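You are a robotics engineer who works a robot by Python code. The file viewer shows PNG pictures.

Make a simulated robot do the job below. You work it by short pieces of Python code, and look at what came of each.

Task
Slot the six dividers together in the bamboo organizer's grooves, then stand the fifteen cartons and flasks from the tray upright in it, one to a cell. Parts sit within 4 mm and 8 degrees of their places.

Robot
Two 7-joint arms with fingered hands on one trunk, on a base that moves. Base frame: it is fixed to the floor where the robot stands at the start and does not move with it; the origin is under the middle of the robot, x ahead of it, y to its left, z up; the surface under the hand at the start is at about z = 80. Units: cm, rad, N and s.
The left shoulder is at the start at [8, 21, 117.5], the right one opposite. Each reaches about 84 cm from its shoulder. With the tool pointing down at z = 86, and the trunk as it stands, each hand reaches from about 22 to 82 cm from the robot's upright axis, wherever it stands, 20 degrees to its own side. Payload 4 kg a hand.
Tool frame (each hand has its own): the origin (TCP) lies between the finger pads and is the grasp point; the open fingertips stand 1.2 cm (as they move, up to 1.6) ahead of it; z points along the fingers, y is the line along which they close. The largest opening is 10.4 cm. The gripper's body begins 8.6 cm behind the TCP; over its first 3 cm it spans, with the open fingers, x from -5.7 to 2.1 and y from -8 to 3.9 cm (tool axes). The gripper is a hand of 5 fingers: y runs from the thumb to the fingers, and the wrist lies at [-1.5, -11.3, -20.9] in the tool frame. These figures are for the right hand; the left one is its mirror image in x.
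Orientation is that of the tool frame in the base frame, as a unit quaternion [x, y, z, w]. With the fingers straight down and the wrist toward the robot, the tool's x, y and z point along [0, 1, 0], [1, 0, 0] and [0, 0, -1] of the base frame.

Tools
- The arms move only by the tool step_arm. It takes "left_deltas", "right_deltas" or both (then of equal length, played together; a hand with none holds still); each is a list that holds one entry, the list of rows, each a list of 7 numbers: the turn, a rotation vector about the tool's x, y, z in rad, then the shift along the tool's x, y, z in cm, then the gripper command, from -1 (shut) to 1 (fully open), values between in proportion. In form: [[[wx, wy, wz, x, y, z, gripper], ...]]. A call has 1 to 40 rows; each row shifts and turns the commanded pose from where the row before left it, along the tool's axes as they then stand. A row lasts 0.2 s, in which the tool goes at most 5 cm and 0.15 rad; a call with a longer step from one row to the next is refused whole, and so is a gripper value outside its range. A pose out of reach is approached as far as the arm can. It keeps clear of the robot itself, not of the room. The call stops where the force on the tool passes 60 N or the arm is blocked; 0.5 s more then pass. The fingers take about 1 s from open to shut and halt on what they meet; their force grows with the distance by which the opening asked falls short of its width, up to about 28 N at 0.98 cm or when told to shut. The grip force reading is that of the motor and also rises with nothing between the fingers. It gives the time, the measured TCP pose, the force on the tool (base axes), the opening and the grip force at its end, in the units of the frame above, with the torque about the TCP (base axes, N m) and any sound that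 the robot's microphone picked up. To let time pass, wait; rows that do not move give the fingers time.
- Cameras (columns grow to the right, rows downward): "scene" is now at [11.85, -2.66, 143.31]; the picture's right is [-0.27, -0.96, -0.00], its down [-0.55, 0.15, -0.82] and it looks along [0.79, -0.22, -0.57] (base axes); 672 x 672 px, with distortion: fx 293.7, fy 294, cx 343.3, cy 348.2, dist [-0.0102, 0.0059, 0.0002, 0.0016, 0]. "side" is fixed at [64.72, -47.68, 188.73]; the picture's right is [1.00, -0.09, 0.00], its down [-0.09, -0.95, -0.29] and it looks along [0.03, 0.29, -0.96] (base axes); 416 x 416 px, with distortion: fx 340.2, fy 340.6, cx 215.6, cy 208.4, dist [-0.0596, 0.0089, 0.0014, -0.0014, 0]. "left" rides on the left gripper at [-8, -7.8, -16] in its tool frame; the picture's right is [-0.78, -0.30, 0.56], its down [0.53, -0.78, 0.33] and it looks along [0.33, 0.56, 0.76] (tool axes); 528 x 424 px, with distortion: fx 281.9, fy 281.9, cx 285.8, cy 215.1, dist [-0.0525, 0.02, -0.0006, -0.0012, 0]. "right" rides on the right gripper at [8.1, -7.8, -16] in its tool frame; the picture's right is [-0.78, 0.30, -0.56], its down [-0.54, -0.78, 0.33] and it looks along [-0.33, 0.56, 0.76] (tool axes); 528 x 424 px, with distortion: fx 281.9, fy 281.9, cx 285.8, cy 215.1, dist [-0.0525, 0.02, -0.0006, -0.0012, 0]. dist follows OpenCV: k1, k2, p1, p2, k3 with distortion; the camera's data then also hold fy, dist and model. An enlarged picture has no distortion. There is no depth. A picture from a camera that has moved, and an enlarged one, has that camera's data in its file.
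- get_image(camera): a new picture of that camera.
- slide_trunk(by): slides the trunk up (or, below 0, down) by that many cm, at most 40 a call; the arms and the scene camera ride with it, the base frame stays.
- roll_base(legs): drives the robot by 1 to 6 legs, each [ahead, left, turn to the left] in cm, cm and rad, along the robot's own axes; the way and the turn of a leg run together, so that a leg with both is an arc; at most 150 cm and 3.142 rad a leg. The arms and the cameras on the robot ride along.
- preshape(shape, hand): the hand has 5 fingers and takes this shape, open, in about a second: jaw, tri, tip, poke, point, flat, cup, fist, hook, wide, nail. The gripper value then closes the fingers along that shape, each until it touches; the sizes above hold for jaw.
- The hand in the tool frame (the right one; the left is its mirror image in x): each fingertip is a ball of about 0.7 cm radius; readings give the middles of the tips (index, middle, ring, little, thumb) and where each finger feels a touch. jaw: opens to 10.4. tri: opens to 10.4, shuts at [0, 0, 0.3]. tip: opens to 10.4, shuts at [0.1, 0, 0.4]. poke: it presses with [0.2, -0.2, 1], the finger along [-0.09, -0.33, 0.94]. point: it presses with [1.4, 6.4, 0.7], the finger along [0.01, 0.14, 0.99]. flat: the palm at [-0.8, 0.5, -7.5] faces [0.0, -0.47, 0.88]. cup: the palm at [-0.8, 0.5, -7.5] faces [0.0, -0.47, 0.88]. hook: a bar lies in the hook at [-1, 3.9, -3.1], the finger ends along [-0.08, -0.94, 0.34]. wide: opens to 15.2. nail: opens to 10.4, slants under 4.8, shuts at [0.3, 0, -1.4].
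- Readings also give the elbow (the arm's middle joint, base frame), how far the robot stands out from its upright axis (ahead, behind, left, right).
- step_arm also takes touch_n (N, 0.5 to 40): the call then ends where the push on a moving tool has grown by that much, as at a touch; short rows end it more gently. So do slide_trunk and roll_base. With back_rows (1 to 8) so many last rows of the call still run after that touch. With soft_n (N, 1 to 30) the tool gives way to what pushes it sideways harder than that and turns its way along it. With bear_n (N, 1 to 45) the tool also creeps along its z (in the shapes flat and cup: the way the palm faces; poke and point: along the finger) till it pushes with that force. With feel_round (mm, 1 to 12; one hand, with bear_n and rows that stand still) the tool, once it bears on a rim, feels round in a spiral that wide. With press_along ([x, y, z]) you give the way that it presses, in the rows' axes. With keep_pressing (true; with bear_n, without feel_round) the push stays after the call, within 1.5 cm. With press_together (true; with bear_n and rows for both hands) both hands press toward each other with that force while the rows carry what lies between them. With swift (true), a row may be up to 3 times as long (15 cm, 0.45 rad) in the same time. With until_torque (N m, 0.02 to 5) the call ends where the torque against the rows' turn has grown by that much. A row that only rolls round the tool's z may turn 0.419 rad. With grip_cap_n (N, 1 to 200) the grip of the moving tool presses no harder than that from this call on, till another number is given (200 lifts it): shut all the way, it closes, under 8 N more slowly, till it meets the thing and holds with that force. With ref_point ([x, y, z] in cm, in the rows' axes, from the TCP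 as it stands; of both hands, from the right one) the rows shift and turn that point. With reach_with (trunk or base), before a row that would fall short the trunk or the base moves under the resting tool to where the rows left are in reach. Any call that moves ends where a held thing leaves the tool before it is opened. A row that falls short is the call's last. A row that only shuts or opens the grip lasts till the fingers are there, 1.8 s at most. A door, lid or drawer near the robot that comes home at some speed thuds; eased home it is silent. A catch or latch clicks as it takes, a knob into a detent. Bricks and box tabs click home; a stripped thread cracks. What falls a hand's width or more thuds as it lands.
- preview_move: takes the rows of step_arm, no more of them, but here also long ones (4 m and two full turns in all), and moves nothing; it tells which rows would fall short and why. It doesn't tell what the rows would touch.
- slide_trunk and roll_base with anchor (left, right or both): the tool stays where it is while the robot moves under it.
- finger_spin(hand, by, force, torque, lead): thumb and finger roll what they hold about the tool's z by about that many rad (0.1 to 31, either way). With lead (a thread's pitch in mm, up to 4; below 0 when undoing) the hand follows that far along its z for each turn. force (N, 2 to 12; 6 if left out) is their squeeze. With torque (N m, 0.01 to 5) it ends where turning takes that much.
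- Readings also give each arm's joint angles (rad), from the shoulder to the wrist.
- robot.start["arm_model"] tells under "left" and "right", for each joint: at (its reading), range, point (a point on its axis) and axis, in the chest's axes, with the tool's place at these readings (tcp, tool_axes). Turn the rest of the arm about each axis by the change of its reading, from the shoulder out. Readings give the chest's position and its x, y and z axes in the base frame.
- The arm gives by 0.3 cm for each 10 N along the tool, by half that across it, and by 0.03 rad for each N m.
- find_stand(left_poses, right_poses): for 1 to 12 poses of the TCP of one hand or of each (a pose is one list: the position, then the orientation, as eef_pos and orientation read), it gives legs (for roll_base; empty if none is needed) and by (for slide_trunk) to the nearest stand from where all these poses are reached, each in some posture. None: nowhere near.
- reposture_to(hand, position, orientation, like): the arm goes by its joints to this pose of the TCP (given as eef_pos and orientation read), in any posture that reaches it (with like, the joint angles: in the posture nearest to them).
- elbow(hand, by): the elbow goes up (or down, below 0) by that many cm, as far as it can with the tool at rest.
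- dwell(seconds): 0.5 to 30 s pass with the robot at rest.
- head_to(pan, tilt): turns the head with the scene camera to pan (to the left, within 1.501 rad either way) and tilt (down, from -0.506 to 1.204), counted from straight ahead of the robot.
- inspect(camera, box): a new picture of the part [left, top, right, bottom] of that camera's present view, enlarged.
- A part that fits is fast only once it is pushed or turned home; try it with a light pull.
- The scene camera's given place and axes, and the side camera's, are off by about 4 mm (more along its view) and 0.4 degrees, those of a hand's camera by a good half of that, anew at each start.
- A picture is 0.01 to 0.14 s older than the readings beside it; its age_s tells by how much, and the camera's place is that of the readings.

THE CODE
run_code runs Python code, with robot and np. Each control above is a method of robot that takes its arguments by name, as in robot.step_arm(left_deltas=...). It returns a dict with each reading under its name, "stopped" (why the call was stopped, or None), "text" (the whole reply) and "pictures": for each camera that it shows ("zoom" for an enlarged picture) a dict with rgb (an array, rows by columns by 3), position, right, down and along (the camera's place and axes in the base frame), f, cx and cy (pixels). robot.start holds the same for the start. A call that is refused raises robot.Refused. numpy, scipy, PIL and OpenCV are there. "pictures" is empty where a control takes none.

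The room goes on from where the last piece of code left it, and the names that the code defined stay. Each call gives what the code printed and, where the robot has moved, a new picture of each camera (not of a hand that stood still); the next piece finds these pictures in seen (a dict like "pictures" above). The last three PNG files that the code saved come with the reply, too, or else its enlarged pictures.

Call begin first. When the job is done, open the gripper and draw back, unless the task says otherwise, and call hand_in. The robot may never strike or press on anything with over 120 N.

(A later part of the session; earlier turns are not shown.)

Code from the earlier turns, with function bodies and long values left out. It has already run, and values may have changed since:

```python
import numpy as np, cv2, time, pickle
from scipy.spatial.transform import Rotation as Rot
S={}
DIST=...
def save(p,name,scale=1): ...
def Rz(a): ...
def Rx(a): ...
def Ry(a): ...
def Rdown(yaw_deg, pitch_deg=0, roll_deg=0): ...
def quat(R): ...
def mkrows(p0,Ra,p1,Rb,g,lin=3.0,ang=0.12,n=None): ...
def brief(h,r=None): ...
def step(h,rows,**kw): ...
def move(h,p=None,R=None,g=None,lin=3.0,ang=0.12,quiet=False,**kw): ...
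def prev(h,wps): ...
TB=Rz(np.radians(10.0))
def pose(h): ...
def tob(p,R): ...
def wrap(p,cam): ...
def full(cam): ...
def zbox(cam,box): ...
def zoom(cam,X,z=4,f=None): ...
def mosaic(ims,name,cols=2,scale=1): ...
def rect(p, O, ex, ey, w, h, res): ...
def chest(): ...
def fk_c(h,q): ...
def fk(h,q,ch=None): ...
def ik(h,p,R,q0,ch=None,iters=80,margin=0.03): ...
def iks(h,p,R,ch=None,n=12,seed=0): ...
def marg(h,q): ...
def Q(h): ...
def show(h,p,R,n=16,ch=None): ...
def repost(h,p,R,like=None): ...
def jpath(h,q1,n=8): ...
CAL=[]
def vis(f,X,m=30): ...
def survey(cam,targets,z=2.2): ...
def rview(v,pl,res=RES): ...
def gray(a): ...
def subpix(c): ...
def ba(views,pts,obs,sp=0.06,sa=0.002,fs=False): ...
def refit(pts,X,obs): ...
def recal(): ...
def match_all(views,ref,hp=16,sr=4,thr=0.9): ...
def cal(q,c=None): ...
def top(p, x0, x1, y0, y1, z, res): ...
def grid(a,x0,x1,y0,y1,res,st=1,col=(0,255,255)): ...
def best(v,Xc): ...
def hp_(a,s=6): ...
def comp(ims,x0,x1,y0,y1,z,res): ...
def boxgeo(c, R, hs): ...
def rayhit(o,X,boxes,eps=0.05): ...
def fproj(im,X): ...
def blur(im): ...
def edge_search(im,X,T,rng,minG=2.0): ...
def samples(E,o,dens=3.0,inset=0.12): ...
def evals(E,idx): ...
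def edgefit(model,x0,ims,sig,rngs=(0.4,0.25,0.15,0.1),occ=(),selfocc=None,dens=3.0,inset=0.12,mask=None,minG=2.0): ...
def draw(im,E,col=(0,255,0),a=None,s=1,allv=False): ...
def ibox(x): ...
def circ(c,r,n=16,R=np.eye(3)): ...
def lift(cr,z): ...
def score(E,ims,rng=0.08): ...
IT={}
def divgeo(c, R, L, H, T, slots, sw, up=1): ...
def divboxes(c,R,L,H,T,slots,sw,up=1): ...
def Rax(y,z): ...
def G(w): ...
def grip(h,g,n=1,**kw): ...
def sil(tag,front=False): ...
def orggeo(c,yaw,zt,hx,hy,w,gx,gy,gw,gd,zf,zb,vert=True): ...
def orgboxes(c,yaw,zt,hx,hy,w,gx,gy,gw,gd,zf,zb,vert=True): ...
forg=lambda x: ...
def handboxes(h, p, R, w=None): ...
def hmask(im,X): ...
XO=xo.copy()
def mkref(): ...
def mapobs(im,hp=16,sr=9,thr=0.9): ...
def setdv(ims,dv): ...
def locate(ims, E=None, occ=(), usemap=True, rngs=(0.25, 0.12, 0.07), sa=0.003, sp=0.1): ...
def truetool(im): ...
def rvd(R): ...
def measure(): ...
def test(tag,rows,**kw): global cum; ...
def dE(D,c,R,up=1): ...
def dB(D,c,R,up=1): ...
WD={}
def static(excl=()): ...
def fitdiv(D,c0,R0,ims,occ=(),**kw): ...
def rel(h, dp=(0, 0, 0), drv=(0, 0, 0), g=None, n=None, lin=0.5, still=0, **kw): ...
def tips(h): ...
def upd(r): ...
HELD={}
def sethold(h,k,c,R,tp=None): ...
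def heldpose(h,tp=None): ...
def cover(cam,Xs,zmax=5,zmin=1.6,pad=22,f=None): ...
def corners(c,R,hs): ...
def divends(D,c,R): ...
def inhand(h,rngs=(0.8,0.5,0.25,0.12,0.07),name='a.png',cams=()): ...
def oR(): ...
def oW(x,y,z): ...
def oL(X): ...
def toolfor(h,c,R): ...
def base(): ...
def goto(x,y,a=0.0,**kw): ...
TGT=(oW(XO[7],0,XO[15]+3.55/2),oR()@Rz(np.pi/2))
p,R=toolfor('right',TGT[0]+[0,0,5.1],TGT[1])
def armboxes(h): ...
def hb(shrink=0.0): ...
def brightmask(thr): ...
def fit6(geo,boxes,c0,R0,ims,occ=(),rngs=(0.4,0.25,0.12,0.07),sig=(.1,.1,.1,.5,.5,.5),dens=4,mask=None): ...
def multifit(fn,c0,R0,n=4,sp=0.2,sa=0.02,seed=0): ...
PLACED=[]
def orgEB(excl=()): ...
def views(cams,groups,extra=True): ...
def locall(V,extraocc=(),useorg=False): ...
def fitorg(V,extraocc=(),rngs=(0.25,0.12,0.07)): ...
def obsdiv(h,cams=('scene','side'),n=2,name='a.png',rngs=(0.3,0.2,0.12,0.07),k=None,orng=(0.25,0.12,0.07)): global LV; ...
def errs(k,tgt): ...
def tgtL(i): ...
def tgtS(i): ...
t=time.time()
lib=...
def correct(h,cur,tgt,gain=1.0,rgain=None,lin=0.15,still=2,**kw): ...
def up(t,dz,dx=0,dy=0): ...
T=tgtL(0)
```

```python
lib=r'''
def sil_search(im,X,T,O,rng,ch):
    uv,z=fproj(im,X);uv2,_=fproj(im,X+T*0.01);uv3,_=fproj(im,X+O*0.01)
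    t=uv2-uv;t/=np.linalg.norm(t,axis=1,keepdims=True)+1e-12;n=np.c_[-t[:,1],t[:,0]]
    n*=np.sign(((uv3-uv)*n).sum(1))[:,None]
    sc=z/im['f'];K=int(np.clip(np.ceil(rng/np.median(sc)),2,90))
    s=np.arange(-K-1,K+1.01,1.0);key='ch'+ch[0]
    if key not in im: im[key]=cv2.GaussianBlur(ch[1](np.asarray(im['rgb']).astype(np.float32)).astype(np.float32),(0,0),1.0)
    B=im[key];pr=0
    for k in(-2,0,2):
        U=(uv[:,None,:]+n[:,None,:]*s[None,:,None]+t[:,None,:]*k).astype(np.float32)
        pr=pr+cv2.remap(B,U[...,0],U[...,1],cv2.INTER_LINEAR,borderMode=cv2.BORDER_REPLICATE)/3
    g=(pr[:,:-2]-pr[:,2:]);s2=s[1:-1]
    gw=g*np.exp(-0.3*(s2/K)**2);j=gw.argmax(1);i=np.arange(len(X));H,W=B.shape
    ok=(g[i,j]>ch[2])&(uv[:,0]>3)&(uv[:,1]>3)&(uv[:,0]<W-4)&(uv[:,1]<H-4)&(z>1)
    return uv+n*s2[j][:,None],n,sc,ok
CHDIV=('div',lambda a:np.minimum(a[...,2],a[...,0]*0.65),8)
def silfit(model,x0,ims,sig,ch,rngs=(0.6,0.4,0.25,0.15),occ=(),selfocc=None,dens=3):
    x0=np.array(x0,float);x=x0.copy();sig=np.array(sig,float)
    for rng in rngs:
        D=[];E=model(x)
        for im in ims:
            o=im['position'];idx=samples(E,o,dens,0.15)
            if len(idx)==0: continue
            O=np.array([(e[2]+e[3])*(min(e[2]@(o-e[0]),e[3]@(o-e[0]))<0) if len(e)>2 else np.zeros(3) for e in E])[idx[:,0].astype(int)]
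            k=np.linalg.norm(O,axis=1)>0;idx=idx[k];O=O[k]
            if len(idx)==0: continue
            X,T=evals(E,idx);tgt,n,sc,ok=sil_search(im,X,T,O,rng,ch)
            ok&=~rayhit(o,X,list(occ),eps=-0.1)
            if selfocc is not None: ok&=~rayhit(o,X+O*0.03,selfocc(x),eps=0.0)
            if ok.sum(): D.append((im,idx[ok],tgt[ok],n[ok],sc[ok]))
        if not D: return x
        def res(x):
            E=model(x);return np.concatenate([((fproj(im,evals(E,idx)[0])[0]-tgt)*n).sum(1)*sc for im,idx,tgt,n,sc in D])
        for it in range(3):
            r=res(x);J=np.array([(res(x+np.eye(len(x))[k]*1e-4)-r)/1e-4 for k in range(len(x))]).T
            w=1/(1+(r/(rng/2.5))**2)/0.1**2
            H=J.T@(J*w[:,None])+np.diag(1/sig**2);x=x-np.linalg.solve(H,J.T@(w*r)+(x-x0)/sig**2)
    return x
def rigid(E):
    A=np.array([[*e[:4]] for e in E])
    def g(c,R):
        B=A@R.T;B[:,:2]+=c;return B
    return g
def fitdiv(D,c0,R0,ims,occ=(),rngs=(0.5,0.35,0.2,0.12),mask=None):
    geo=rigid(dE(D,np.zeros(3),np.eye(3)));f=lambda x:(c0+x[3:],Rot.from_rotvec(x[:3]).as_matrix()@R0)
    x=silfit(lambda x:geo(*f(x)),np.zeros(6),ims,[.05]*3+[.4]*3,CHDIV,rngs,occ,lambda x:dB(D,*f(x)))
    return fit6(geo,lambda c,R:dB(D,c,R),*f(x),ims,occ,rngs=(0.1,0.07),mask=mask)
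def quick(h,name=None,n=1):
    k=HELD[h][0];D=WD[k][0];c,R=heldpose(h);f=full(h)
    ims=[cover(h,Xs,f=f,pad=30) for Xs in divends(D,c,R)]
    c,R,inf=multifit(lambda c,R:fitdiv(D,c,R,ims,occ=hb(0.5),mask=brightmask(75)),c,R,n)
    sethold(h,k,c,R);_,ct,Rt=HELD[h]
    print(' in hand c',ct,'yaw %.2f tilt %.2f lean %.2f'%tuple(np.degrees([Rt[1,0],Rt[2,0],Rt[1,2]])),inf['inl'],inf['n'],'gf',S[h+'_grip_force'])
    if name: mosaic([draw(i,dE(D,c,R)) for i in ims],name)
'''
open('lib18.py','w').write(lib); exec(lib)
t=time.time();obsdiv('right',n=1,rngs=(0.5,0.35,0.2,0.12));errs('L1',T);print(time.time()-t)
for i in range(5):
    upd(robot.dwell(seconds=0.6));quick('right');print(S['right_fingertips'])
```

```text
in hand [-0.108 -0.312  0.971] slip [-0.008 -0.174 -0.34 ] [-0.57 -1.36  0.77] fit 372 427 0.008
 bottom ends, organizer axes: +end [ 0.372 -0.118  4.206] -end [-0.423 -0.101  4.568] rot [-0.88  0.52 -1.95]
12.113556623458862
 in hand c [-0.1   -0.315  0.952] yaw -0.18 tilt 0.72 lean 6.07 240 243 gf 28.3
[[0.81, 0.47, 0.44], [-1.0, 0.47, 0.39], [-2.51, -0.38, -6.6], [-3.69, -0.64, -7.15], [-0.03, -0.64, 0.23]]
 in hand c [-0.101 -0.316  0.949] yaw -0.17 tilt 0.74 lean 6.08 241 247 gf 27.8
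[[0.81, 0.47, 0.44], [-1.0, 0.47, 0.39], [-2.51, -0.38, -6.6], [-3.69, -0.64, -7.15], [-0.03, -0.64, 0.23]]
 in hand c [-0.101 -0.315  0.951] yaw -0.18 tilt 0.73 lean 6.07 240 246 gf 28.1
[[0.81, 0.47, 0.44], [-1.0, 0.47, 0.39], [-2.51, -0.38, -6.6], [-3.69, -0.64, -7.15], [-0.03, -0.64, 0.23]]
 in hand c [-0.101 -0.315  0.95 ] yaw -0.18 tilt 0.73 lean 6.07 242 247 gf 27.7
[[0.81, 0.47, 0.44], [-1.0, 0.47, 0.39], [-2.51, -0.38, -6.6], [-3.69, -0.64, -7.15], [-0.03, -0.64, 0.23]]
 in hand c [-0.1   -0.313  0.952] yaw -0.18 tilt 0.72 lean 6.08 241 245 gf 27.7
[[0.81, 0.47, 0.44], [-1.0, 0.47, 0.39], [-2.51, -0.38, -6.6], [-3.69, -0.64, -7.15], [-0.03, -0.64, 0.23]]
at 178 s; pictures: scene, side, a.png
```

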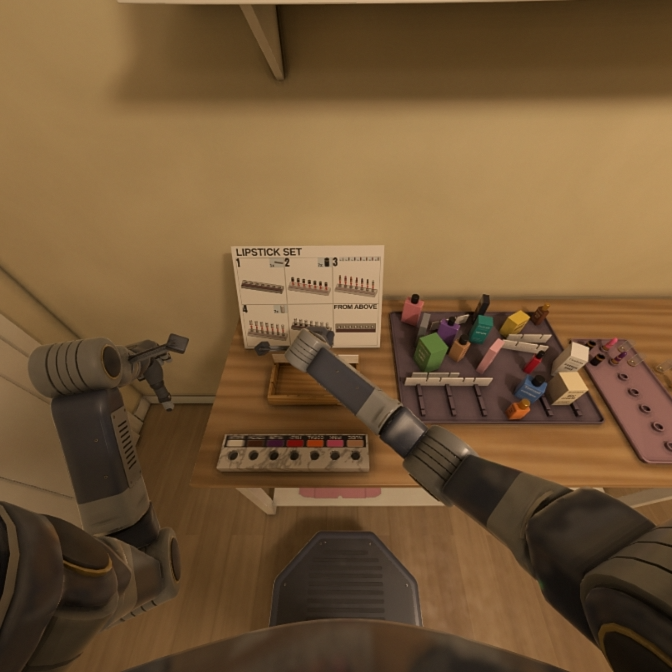

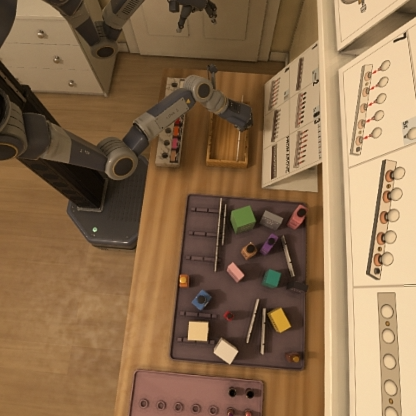

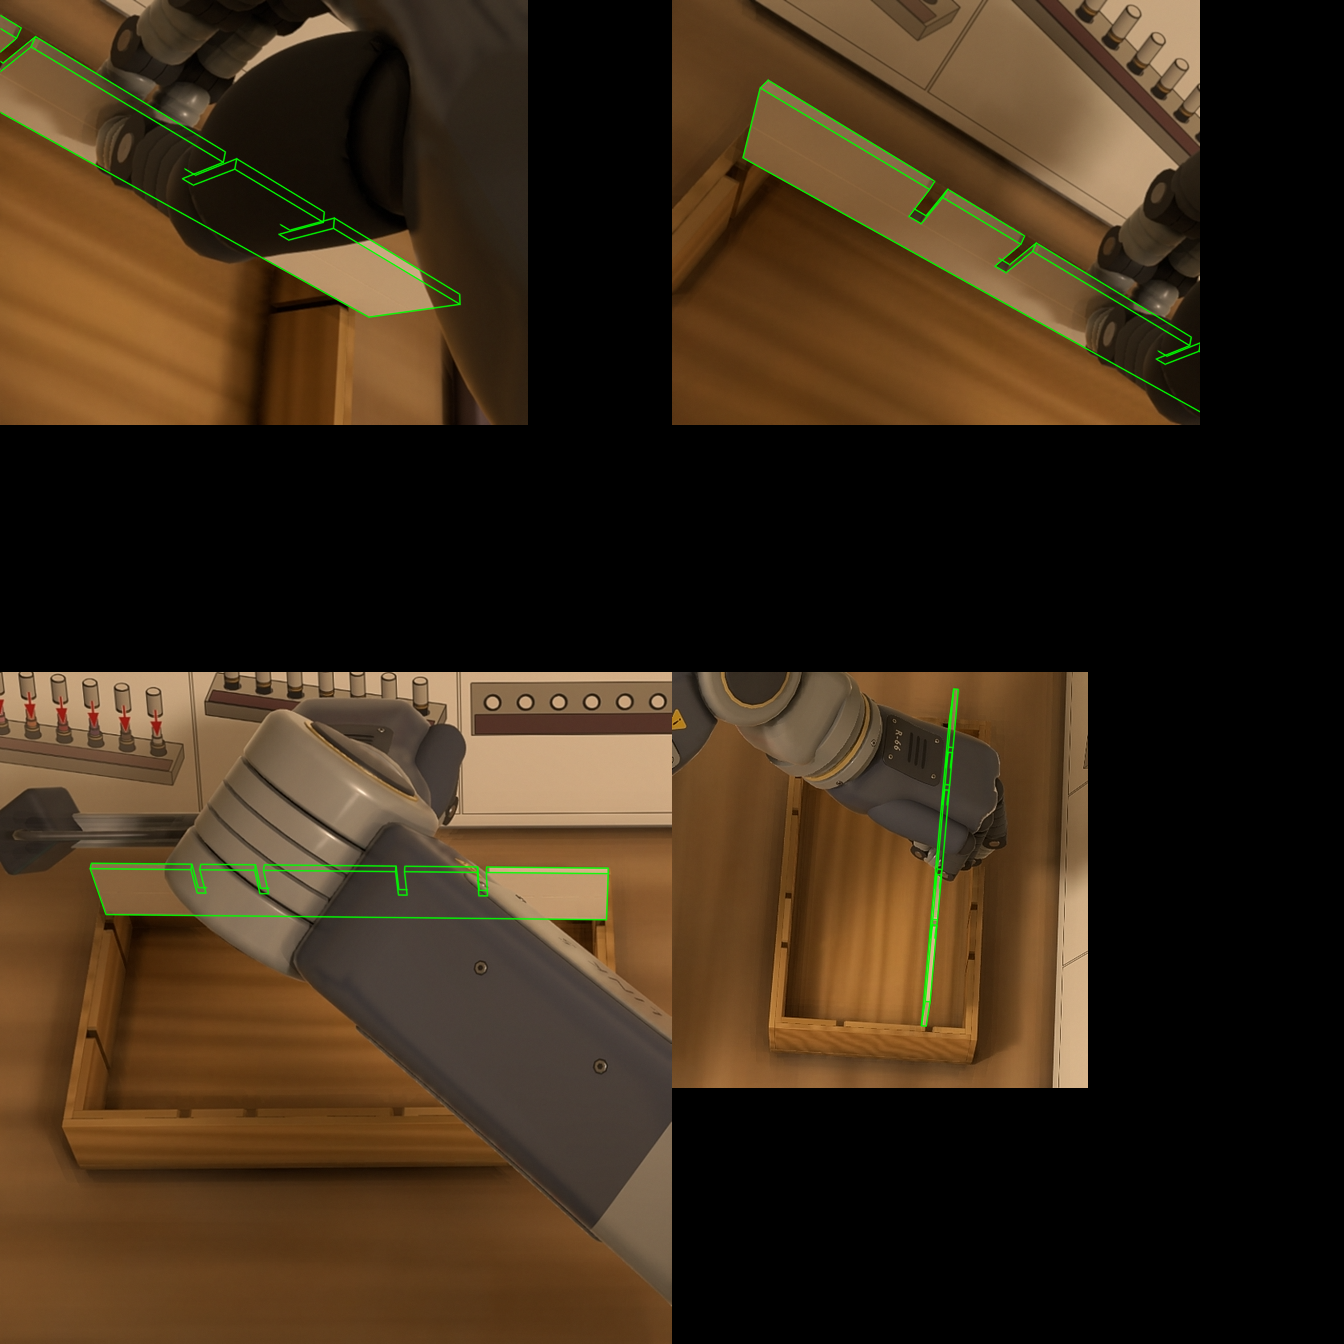

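```python
for i in range(2):
    grip('right',-1,3);quick('right')
for dz in (0.5,0.5,-0.5):
    rel('right',[0,0,dz],lin=0.1,still=1);quick('right')
print('cap 15')
grip('right',-1,3,grip_cap_n=15);quick('right')
for dz in (0.5,-0.5,0.5,-0.5):
    rel('right',[0,0,dz],lin=0.1,still=1);quick('right','a.png')
tips('right')
```

```text
in hand c [-0.095 -0.316  0.949] yaw -0.37 tilt 0.70 lean 6.08 239 243 gf 28.3
 in hand c [-0.078 -0.335  0.961] yaw -1.49 tilt 0.33 lean 5.93 235 241 gf 28.0
 in hand c [-0.361 -0.138  1.036] yaw -1.76 tilt 0.22 lean 5.87 250 258 gf 28.0
 in hand c [-0.064  0.039  1.243] yaw -1.77 tilt 0.21 lean 5.90 224 230 gf 27.9
 in hand c [-0.105 -0.199  1.177] yaw -0.40 tilt 1.14 lean 5.69 239 243 gf 27.9
cap 15
 in hand c [-0.054 -0.168  1.225] yaw -1.21 tilt 0.19 lean 0.92 236 245 gf 15.7
 in hand c [-0.361 -0.148  1.313] yaw 0.26 tilt 0.55 lean 2.44 246 250 gf 14.8
 in hand c [-0.271 -0.222  1.151] yaw 0.35 tilt 1.04 lean 2.55 242 243 gf 14.8
 in hand c [-0.291 -0.019  1.167] yaw -2.60 tilt -0.74 lean 2.69 247 254 gf 15.0
 in hand c [-0.157 -0.085  1.244] yaw -2.86 tilt -0.87 lean 2.70 232 240 gf 14.7
right w 0.01 gf 14.7 [[0.92, 0.43, 0.42], [-1.0, 0.5, 0.44], [-2.51, -0.38, -6.6], [-3.69, -0.64, -7.15], [0.04, -0.78, 0.33]] [('right_touch', [[0.85, -0.09, 0.29], [-0.91, 0.09, 0.4], None, None, [-0.02, -0.28, 0.27]])]
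at 190 s; pictures: scene, right, side, a.png
```

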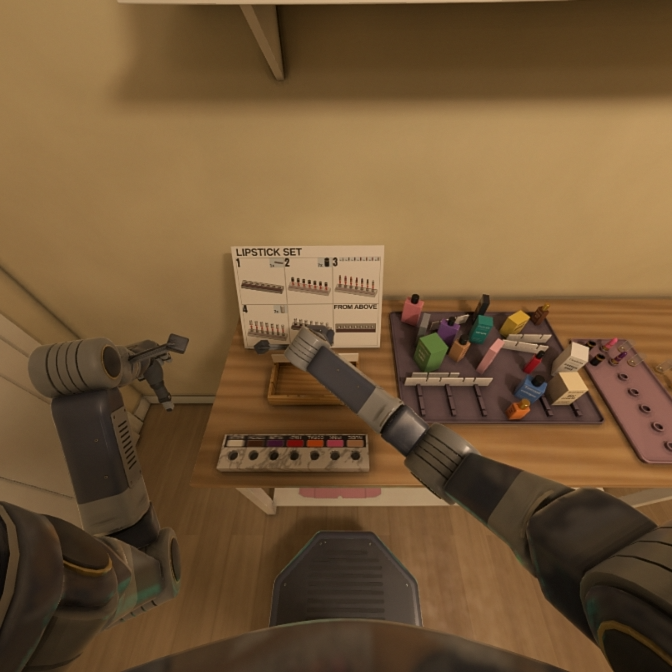

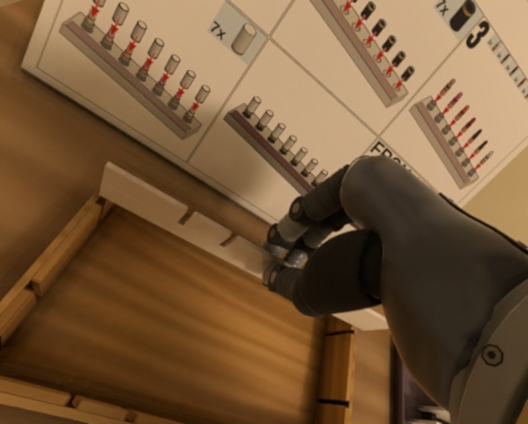

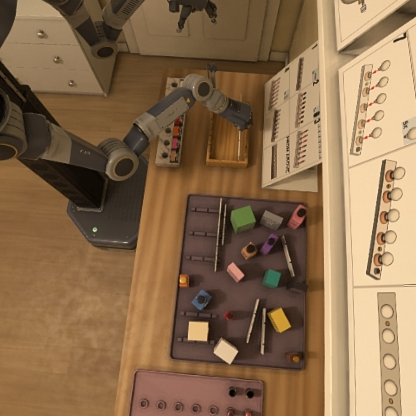

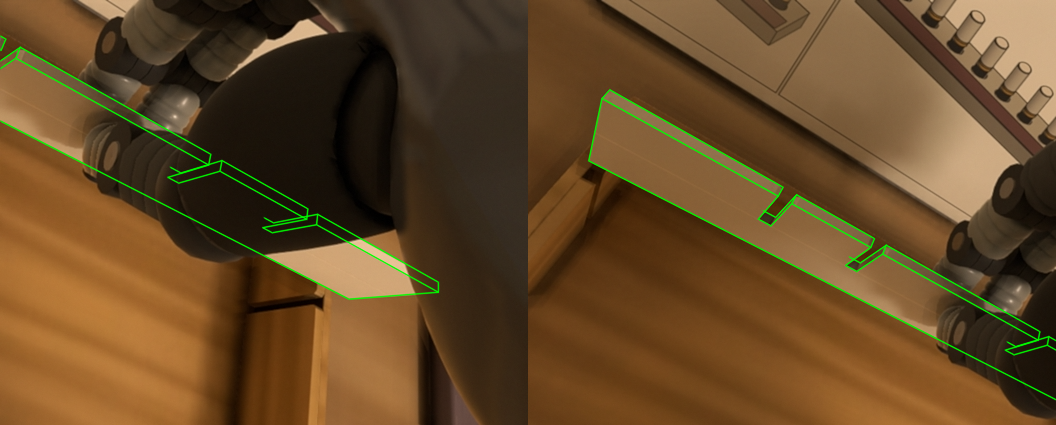

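```python
lib=r'''
MOUNT={}
for h in('left','right'):
    vs=[v['full'] for v in CAL if v['cam']==h]
    Rm=Rot.from_matrix(np.array([v['tool_'+h][1].T@v['R0'].T for v in vs])).mean().as_matrix()
    ts=np.array([v['tool_'+h][1].T@(v['pos0']-v['tool_'+h][0]) for v in vs])
    MOUNT[h]=(np.median(ts,0),Rm)
def wrap(p,cam):
    q=dict(p); q['cam']=cam
    q['pos0']=TB@np.array(p['position'],float)
    M=np.array([p['right'],p['down'],p['along']],float)@TB.T
    u,s,vt=np.linalg.svd(M); q['R0']=u@vt
    if 'dist' in q: q['dist']=np.array(DIST[cam][4])
    for h in('left','right'): q['tool_'+h]=pose(h)
    if cam in MOUNT:
        t,Rm=MOUNT[cam];Rt=q['R0'].T@Rm.T;q['tool_'+cam]=(q['pos0']-Rt@t,Rt);q['w']=S[cam+'_gripper_width']
    return cal(q)
def quick(h,name=None,n=1):
    k=HELD[h][0];D=WD[k][0];f=full(h);c,R=heldpose(h,truetool(f))
    ims=[cover(h,Xs,f=f,pad=30) for Xs in divends(D,c,R)]
    c,R,inf=multifit(lambda c,R:fitdiv(D,c,R,ims,occ=hb(0.5),mask=brightmask(75)),c,R,n)
    sethold(h,k,c,R,truetool(ims[0]));_,ct,Rt=HELD[h]
    print(' in hand c',ct,'yaw %.2f tilt %.2f lean %.2f'%tuple(np.degrees([Rt[1,0],Rt[2,0],Rt[1,2]])),inf['inl'],inf['n'],'gf',S[h+'_grip_force'])
    if name: mosaic([draw(i,dE(D,c,R)) for i in ims],name)
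'''
open('lib19.py','w').write(lib); exec(lib); print(MOUNT['right'][0],ts.std(0))
quick('right')
for by in (0.5,0.5,-0.5,-0.5):
    upd(robot.slide_trunk(by=by));quick('right')
print('cap 28')
grip('right',-1,3,grip_cap_n=200);quick('right')
for dz in (0.5,-0.5,0.3,-0.3):
    rel('right',[0,0,dz],n=1);quick('right','a.png')
for by in (0.5,-0.5):
    upd(robot.slide_trunk(by=by));quick('right')
```

```text
[  8.037  -7.777 -15.888] [0.116 0.09  0.106]
 in hand c [-0.176 -0.089  1.172] yaw -2.75 tilt -0.91 lean 2.75 236 243 gf 14.7
 in hand c [-0.176 -0.087  1.173] yaw -2.76 tilt -0.93 lean 2.72 230 239 gf 15.6
 in hand c [-0.174 -0.088  1.17 ] yaw -2.68 tilt -0.89 lean 2.80 234 242 gf 15.0
 in hand c [-0.17  -0.085  1.168] yaw -2.54 tilt -0.90 lean 2.86 240 246 gf 15.1
 in hand c [-0.172 -0.082  1.17 ] yaw -2.57 tilt -0.90 lean 2.85 239 245 gf 15.1
cap 28
 in hand c [-0.165 -0.08   1.145] yaw -5.11 tilt -0.23 lean 3.74 234 239 gf 27.9
 in hand c [-0.192 -0.077  1.153] yaw -4.70 tilt -0.15 lean 4.05 234 243 gf 28.0
 in hand c [-0.173 -0.076  1.153] yaw -4.20 tilt -0.09 lean 4.04 235 243 gf 28.4
 in hand c [-0.175 -0.079  1.15 ] yaw -4.19 tilt -0.07 lean 4.03 232 240 gf 28.0
 in hand c [-0.175 -0.078  1.149] yaw -4.19 tilt -0.07 lean 4.05 225 237 gf 27.8
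 in hand c [-0.175 -0.077  1.151] yaw -4.20 tilt -0.09 lean 4.04 226 232 gf 27.6
 in hand c [-0.175 -0.077  1.153] yaw -4.20 tilt -0.09 lean 4.05 234 244 gf 27.9
at 197 s; pictures: scene, side, a.png
```

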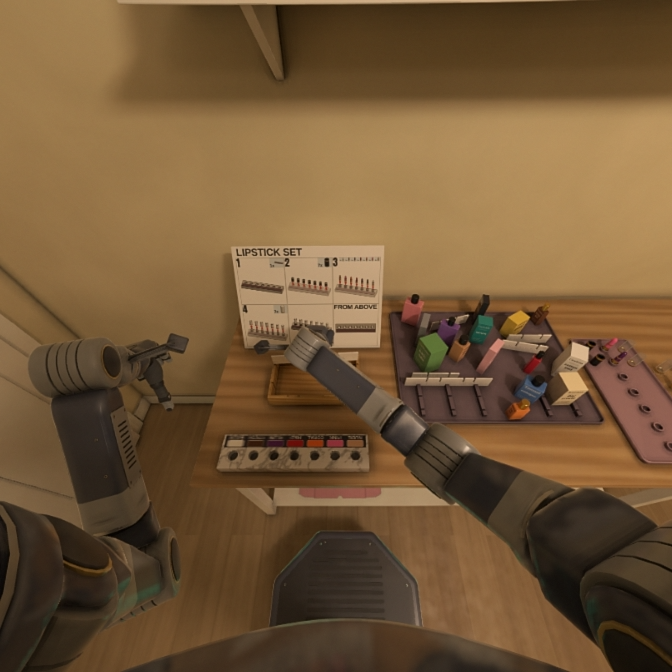

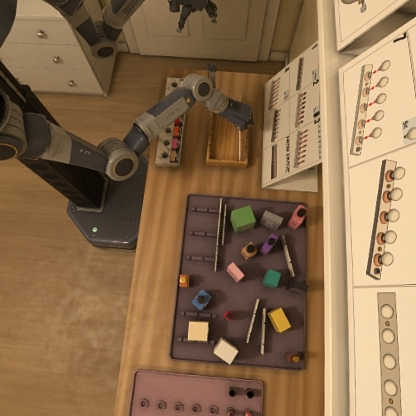

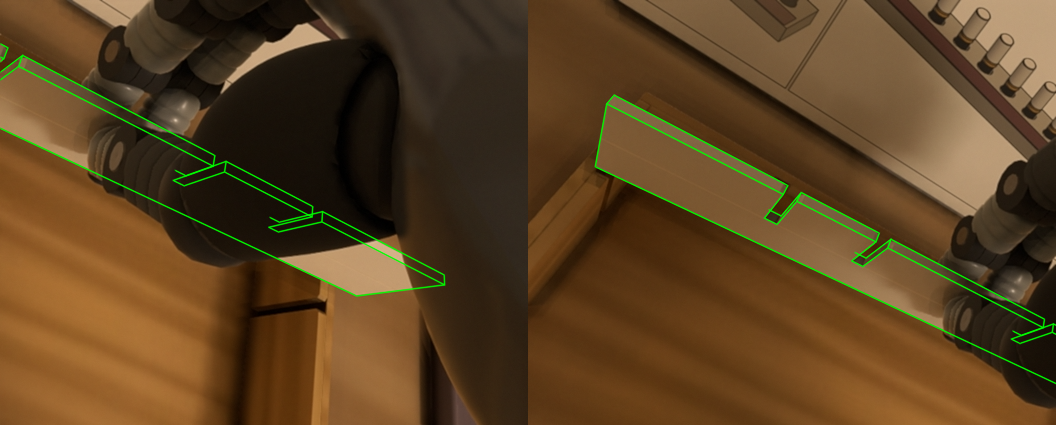

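```python
lib=r'''
for h in('left','right'):
    p_=robot.start['pictures'][h];M=np.array([p_['right'],p_['down'],p_['along']]);Rt=Rot.from_quat(robot.start[h+'_orientation']).as_matrix()
    t_=Rt.T@(np.array(p_['position'])-robot.start[h+'_eef_pos']);print(h,t_,MOUNT[h][0],rvd(Rt.T@M.T@MOUNT[h][1].T))
    MOUNT[h]=(t_,MOUNT[h][1])
def correct(h,cur,tgt,gain=1.0,rgain=None,lin=1.0,**kw):
    c,R=cur;ct,Rt=tgt;p,_=pose(h);rgain=gain if rgain is None else rgain
    rv=Rot.from_matrix(Rt@R.T).as_rotvec()*rgain;dR=Rot.from_rotvec(rv).as_matrix()
    d=(np.array(ct)-c)*np.array([gain,gain,1])
    dp=d+(dR-np.eye(3))@(p-c)
    n=int(max(1,np.ceil(np.linalg.norm(dp)/lin),np.ceil(np.linalg.norm(rv)/0.08)));n=min(n,36)
    return rel(h,dp,np.degrees(rv),n=n,**kw)
RG=(0.5,0.35,0.2,0.12)
def look(h,T,cams=('scene',),name='a.png'):
    obsdiv(h,cams=cams,n=1,rngs=RG,name=name);return errs(HELD[h][0],T)
'''
open('lib20.py','w').write(lib); exec(lib)
look('right',T)
for dz,gn in((4.3,1),(4.0,0.8),(3.85,0.6)):
    correct('right',WD['L1'][1:],up(T,dz),gn,1.0);look('right',T);brief('right')
```

```text
left [ -7.967  -7.743 -15.91 ] [ -8.062  -7.714 -15.948] [-0.101 -0.112 -0.008]
right [  7.961  -8.014 -15.817] [  8.037  -7.777 -15.888] [-0.072 -0.044  0.016]
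organizer at [71.985 24.346  0.69 ] moved [-0.005 -0.008 -0.111] 503 603
 in hand [-0.25  -0.296  1.276] slip [-0.075 -0.219  0.123] [ 0.04  0.26 -0.09] fit 304 313 0.005
 bottom ends, organizer axes: +end [-0.441 -0.059  4.744] -end [ 0.47  -0.04   4.903] rot [-0.36 -1.37  2.23]
organizer at [71.986 24.344  0.746] moved [ 0.001 -0.002  0.056] 514 677
 in hand [-0.227 -0.31   1.244] slip [ 0.023 -0.014 -0.032] [-0.04 -0.12  0.69] fit 297 306 0.005
 bottom ends, organizer axes: +end [0.021 0.003 4.397] -end [-0.173  0.003  4.362] rot [ 0.08 -0.39 -0.47]
right p [75.542 24.622 88.01 ] yaw -3.3 z [ 0.076 -0.001 -0.997] F [-0.4, 0.9, 0.2] w 0.01 gf 28.2 stop None 
 in hand [-0.229 -0.311  1.237] slip [-0.002 -0.001 -0.007] [-0.01 -0.05  0.01] fit 288 299 0.005
 bottom ends, organizer axes: +end [-0.023 -0.     3.945] -end [-0.014 -0.     3.983] rot [-0.09  0.09  0.02]
right p [75.759 24.66  87.56 ] yaw -2.8 z [ 0.067 -0.    -0.998] F [-1.0, 0.2, 0.7] w 0.01 gf 28.3 stop None 
 in hand [-0.229 -0.304  1.248] slip [0.    0.007 0.011] [ 0.   -0.08  0.  ] fit 278 290 0.005
 bottom ends, organizer axes: +end [0.021 0.002 3.88 ] -end [0.002 0.002 3.937] rot [-0.14  0.24 -0.05]
right p [75.801 24.535 87.6  ] yaw -2.8 z [ 0.067 -0.    -0.998] F [-0.1, 0.2, -0.5] w 0.01 gf 28.0 stop None
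at 198 s; pictures: scene, right, side, a.png
```

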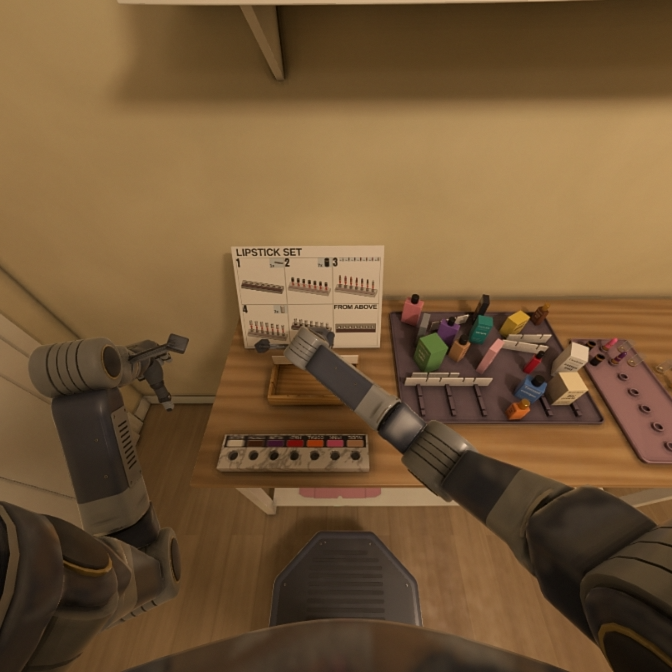

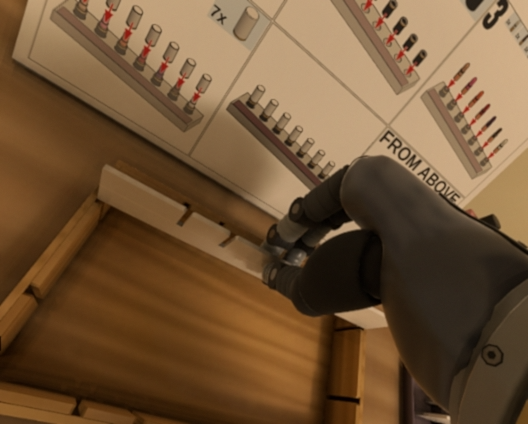

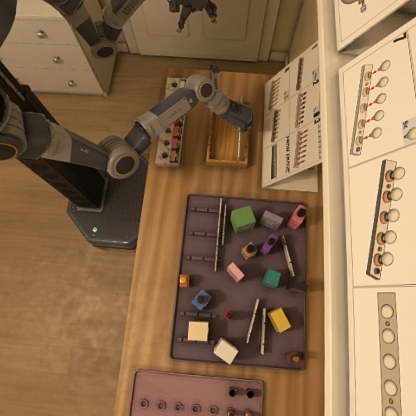

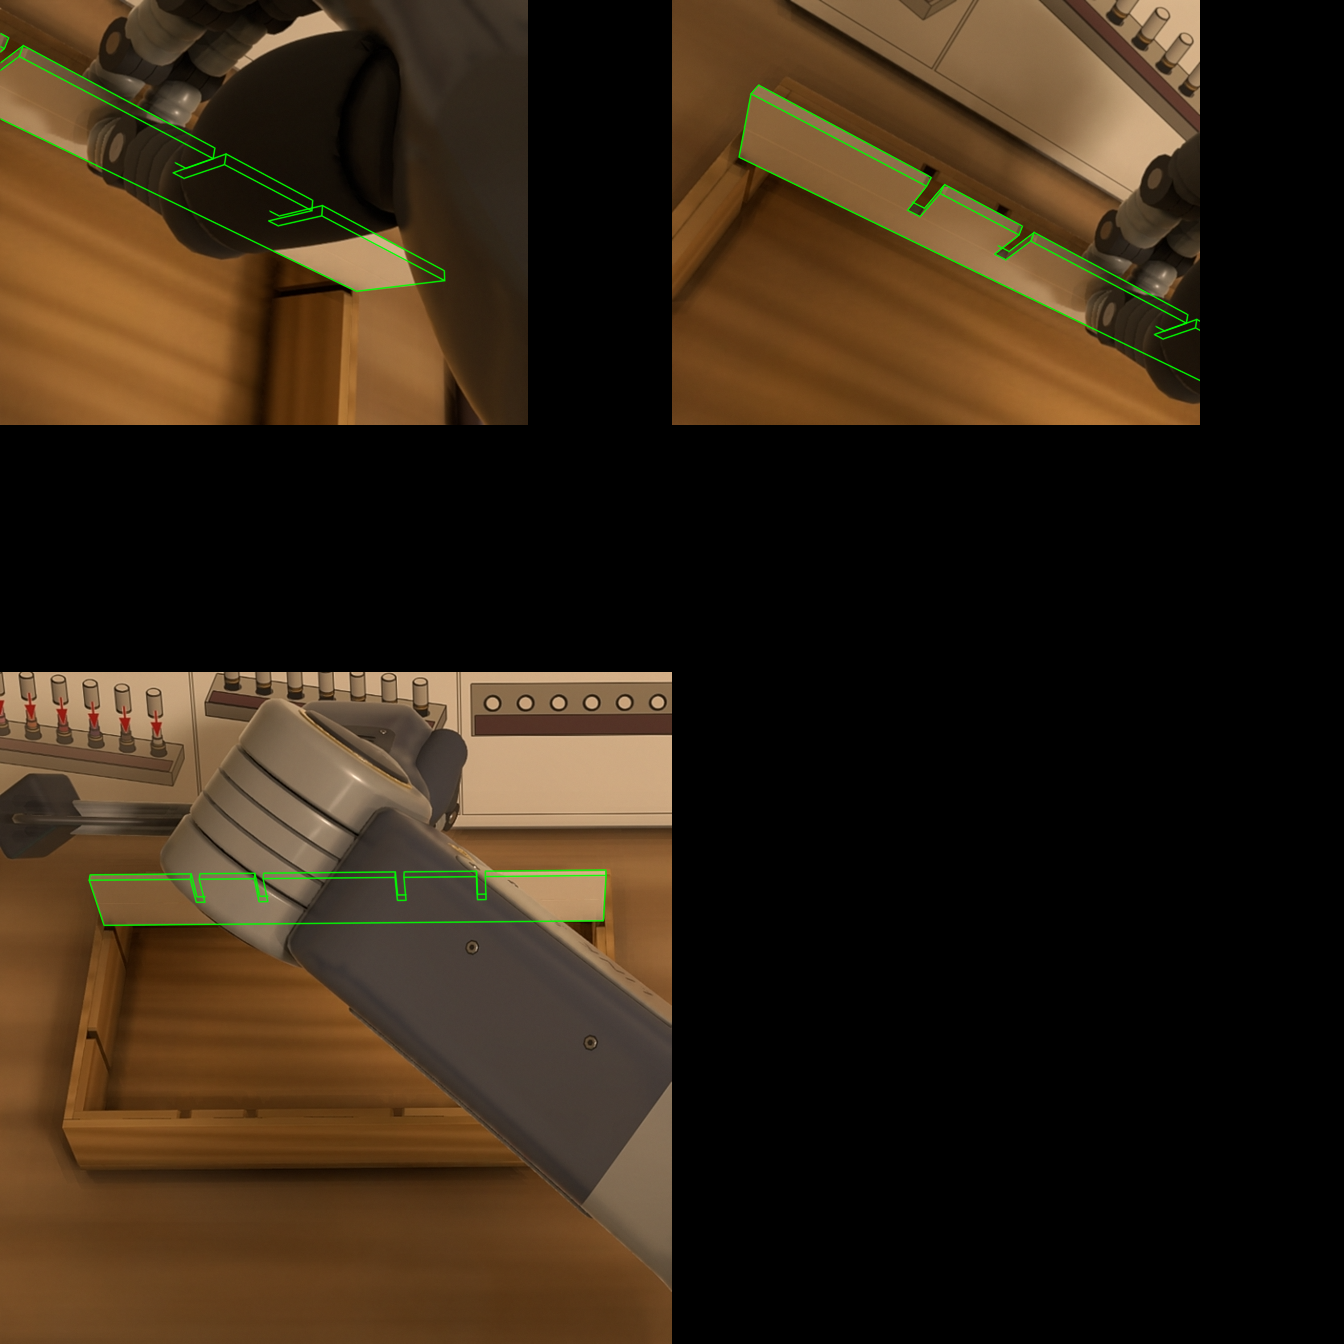

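```python
s="MOUNT['right']=(np.array([8.05,-7.77,-15.96]),MOUNT['right'][1]);MOUNT['left']=(np.array([-8.05,-7.77,-15.96]),MOUNT['left'][1])"
k_,c_,R_=HELD['right'];HELD['right']=(k_,c_+np.array([8.05,-7.77,-15.96])-MOUNT['right'][0],R_)
exec(s);open('lib20.py','a').write('\n'+s+'\n')
r=rel('right',[0,0,-0.7],n=1,touch_n=4);brief('right');print(S['right_torque'])
look('right',T)
```

```text
right p [75.623 24.565 86.74 ] yaw -3.0 z [ 0.067 -0.    -0.998] F [-0.3, 0.3, 0.1] w 0.01 gf 27.7 stop None 
[0.01, -0.04, -0.02]
 in hand [-0.14  -0.061  1.106] slip [ 0.001 -0.     0.   ] [ 0.04  0.11 -0.01] fit 278 287 0.006
 bottom ends, organizer axes: +end [0.035 0.008 3.153] -end [0.018 0.008 3.168] rot [-0.04  0.21 -0.04]
at 199 s; pictures: scene, right, side, a.png
```

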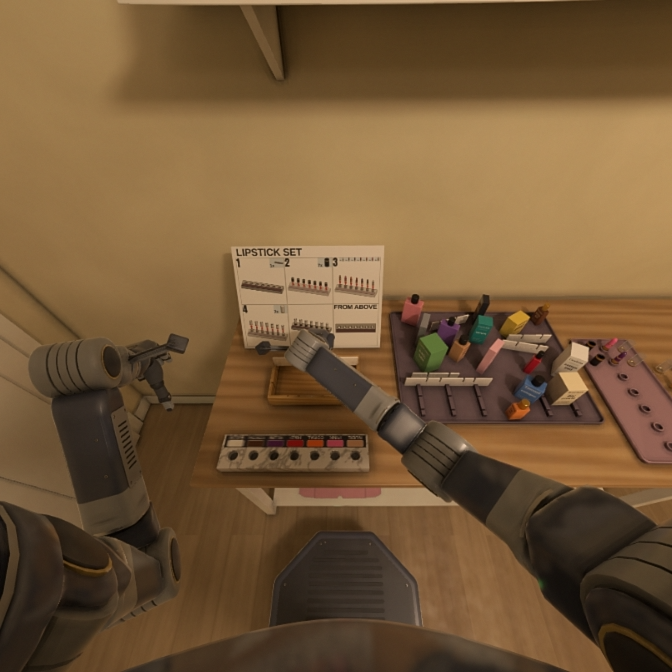

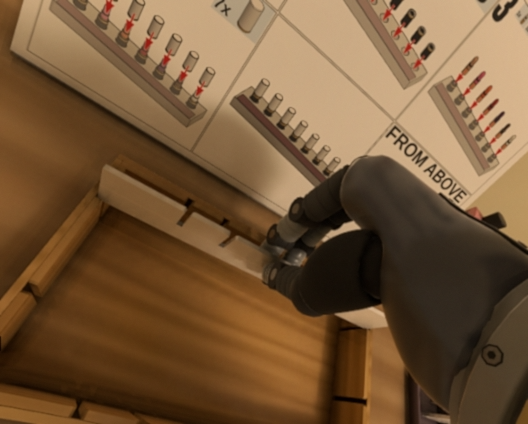

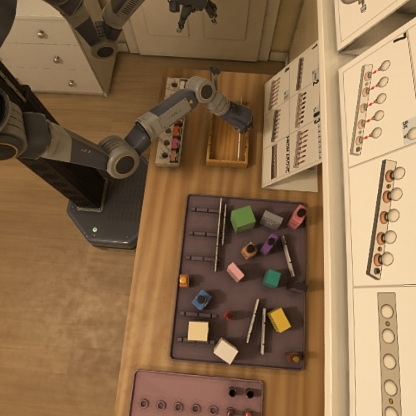

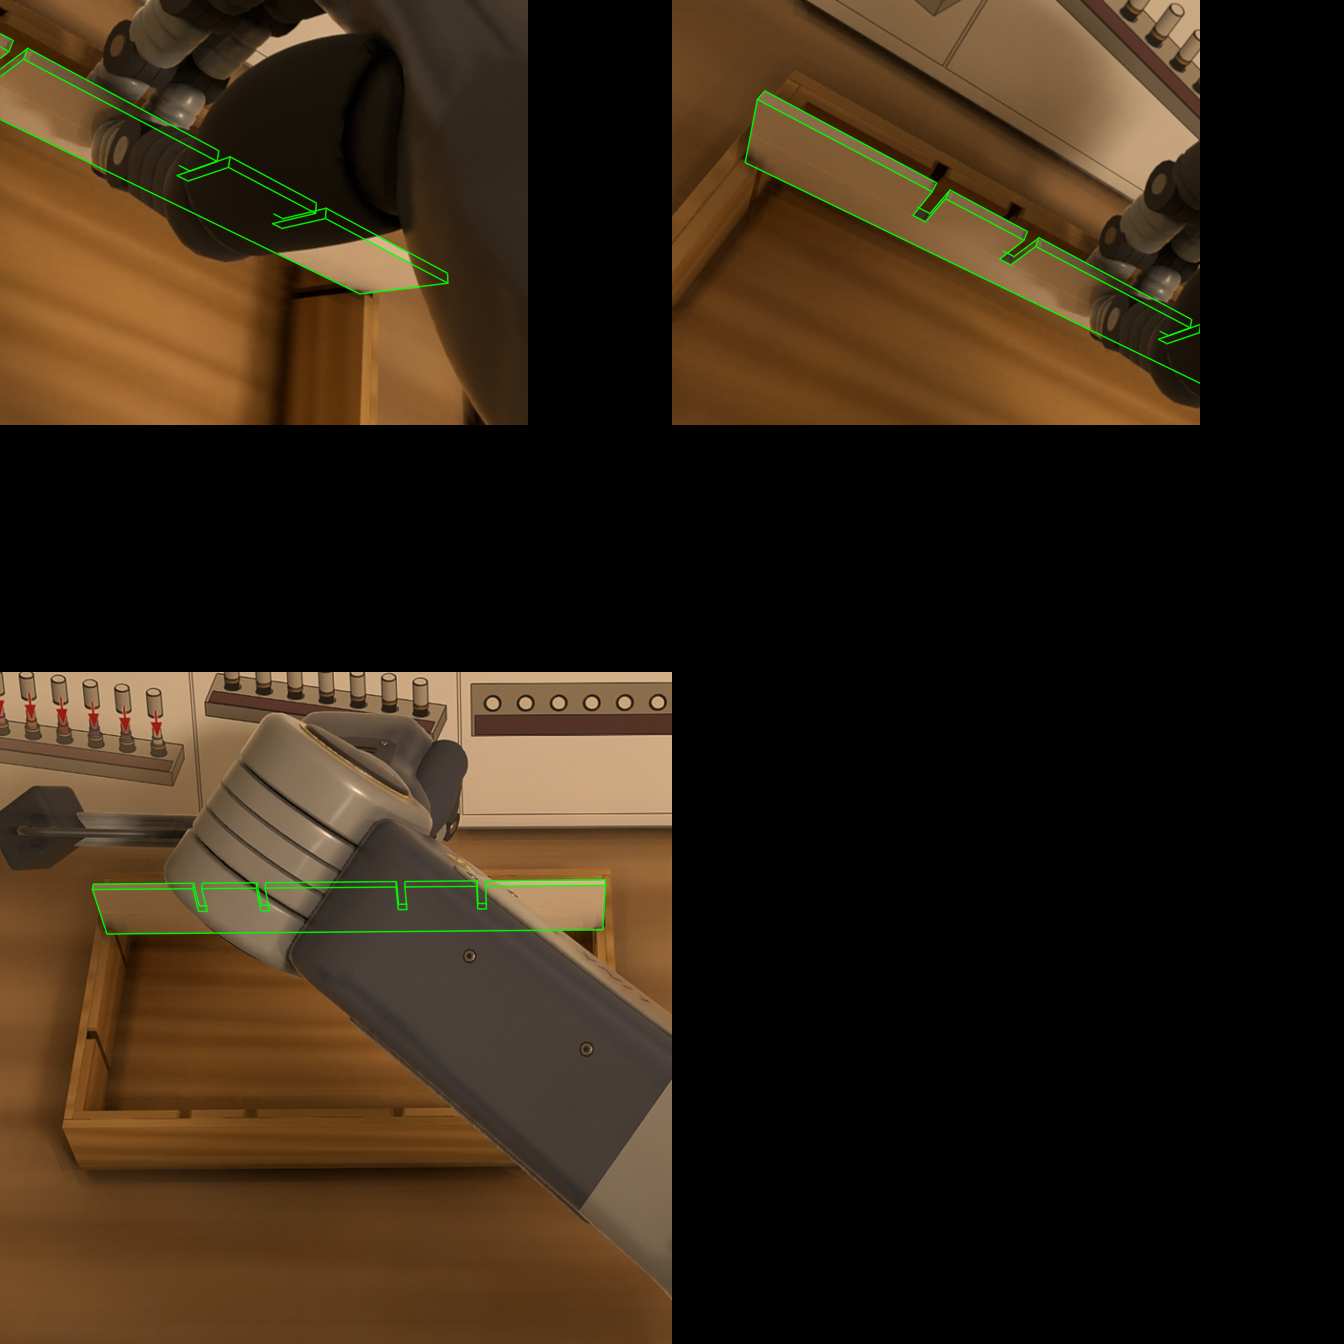

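```python
for i in range(2):
    r=rel('right',[0,0,-0.95],n=1,touch_n=4);brief('right');print(S['right_torque'])
    if r['stopped']: break
look('right',T,cams=('scene','side'))
```

```text
right p [75.889 24.5   85.8  ] yaw -3.0 z [ 0.067 -0.    -0.998] F [-0.3, 0.9, 0.6] w 0.01 gf 28.1 stop None 
[-0.01, 0.0, 0.05]
right p [75.832 24.592 84.86 ] yaw -3.0 z [ 0.067 -0.    -0.998] F [0.2, -0.3, 0.0] w 0.01 gf 27.7 stop None 
[-0.01, 0.04, -0.01]
 in hand [-0.131 -0.054  1.11 ] slip [0.008 0.007 0.004] [-0.07 -0.02  0.16] fit 321 384 0.011
 bottom ends, organizer axes: +end [0.078 0.044 1.256] -end [-0.021  0.045  1.265] rot [-0.02  0.26 -0.24]
at 201 s; pictures: scene, right, side, a.png
```

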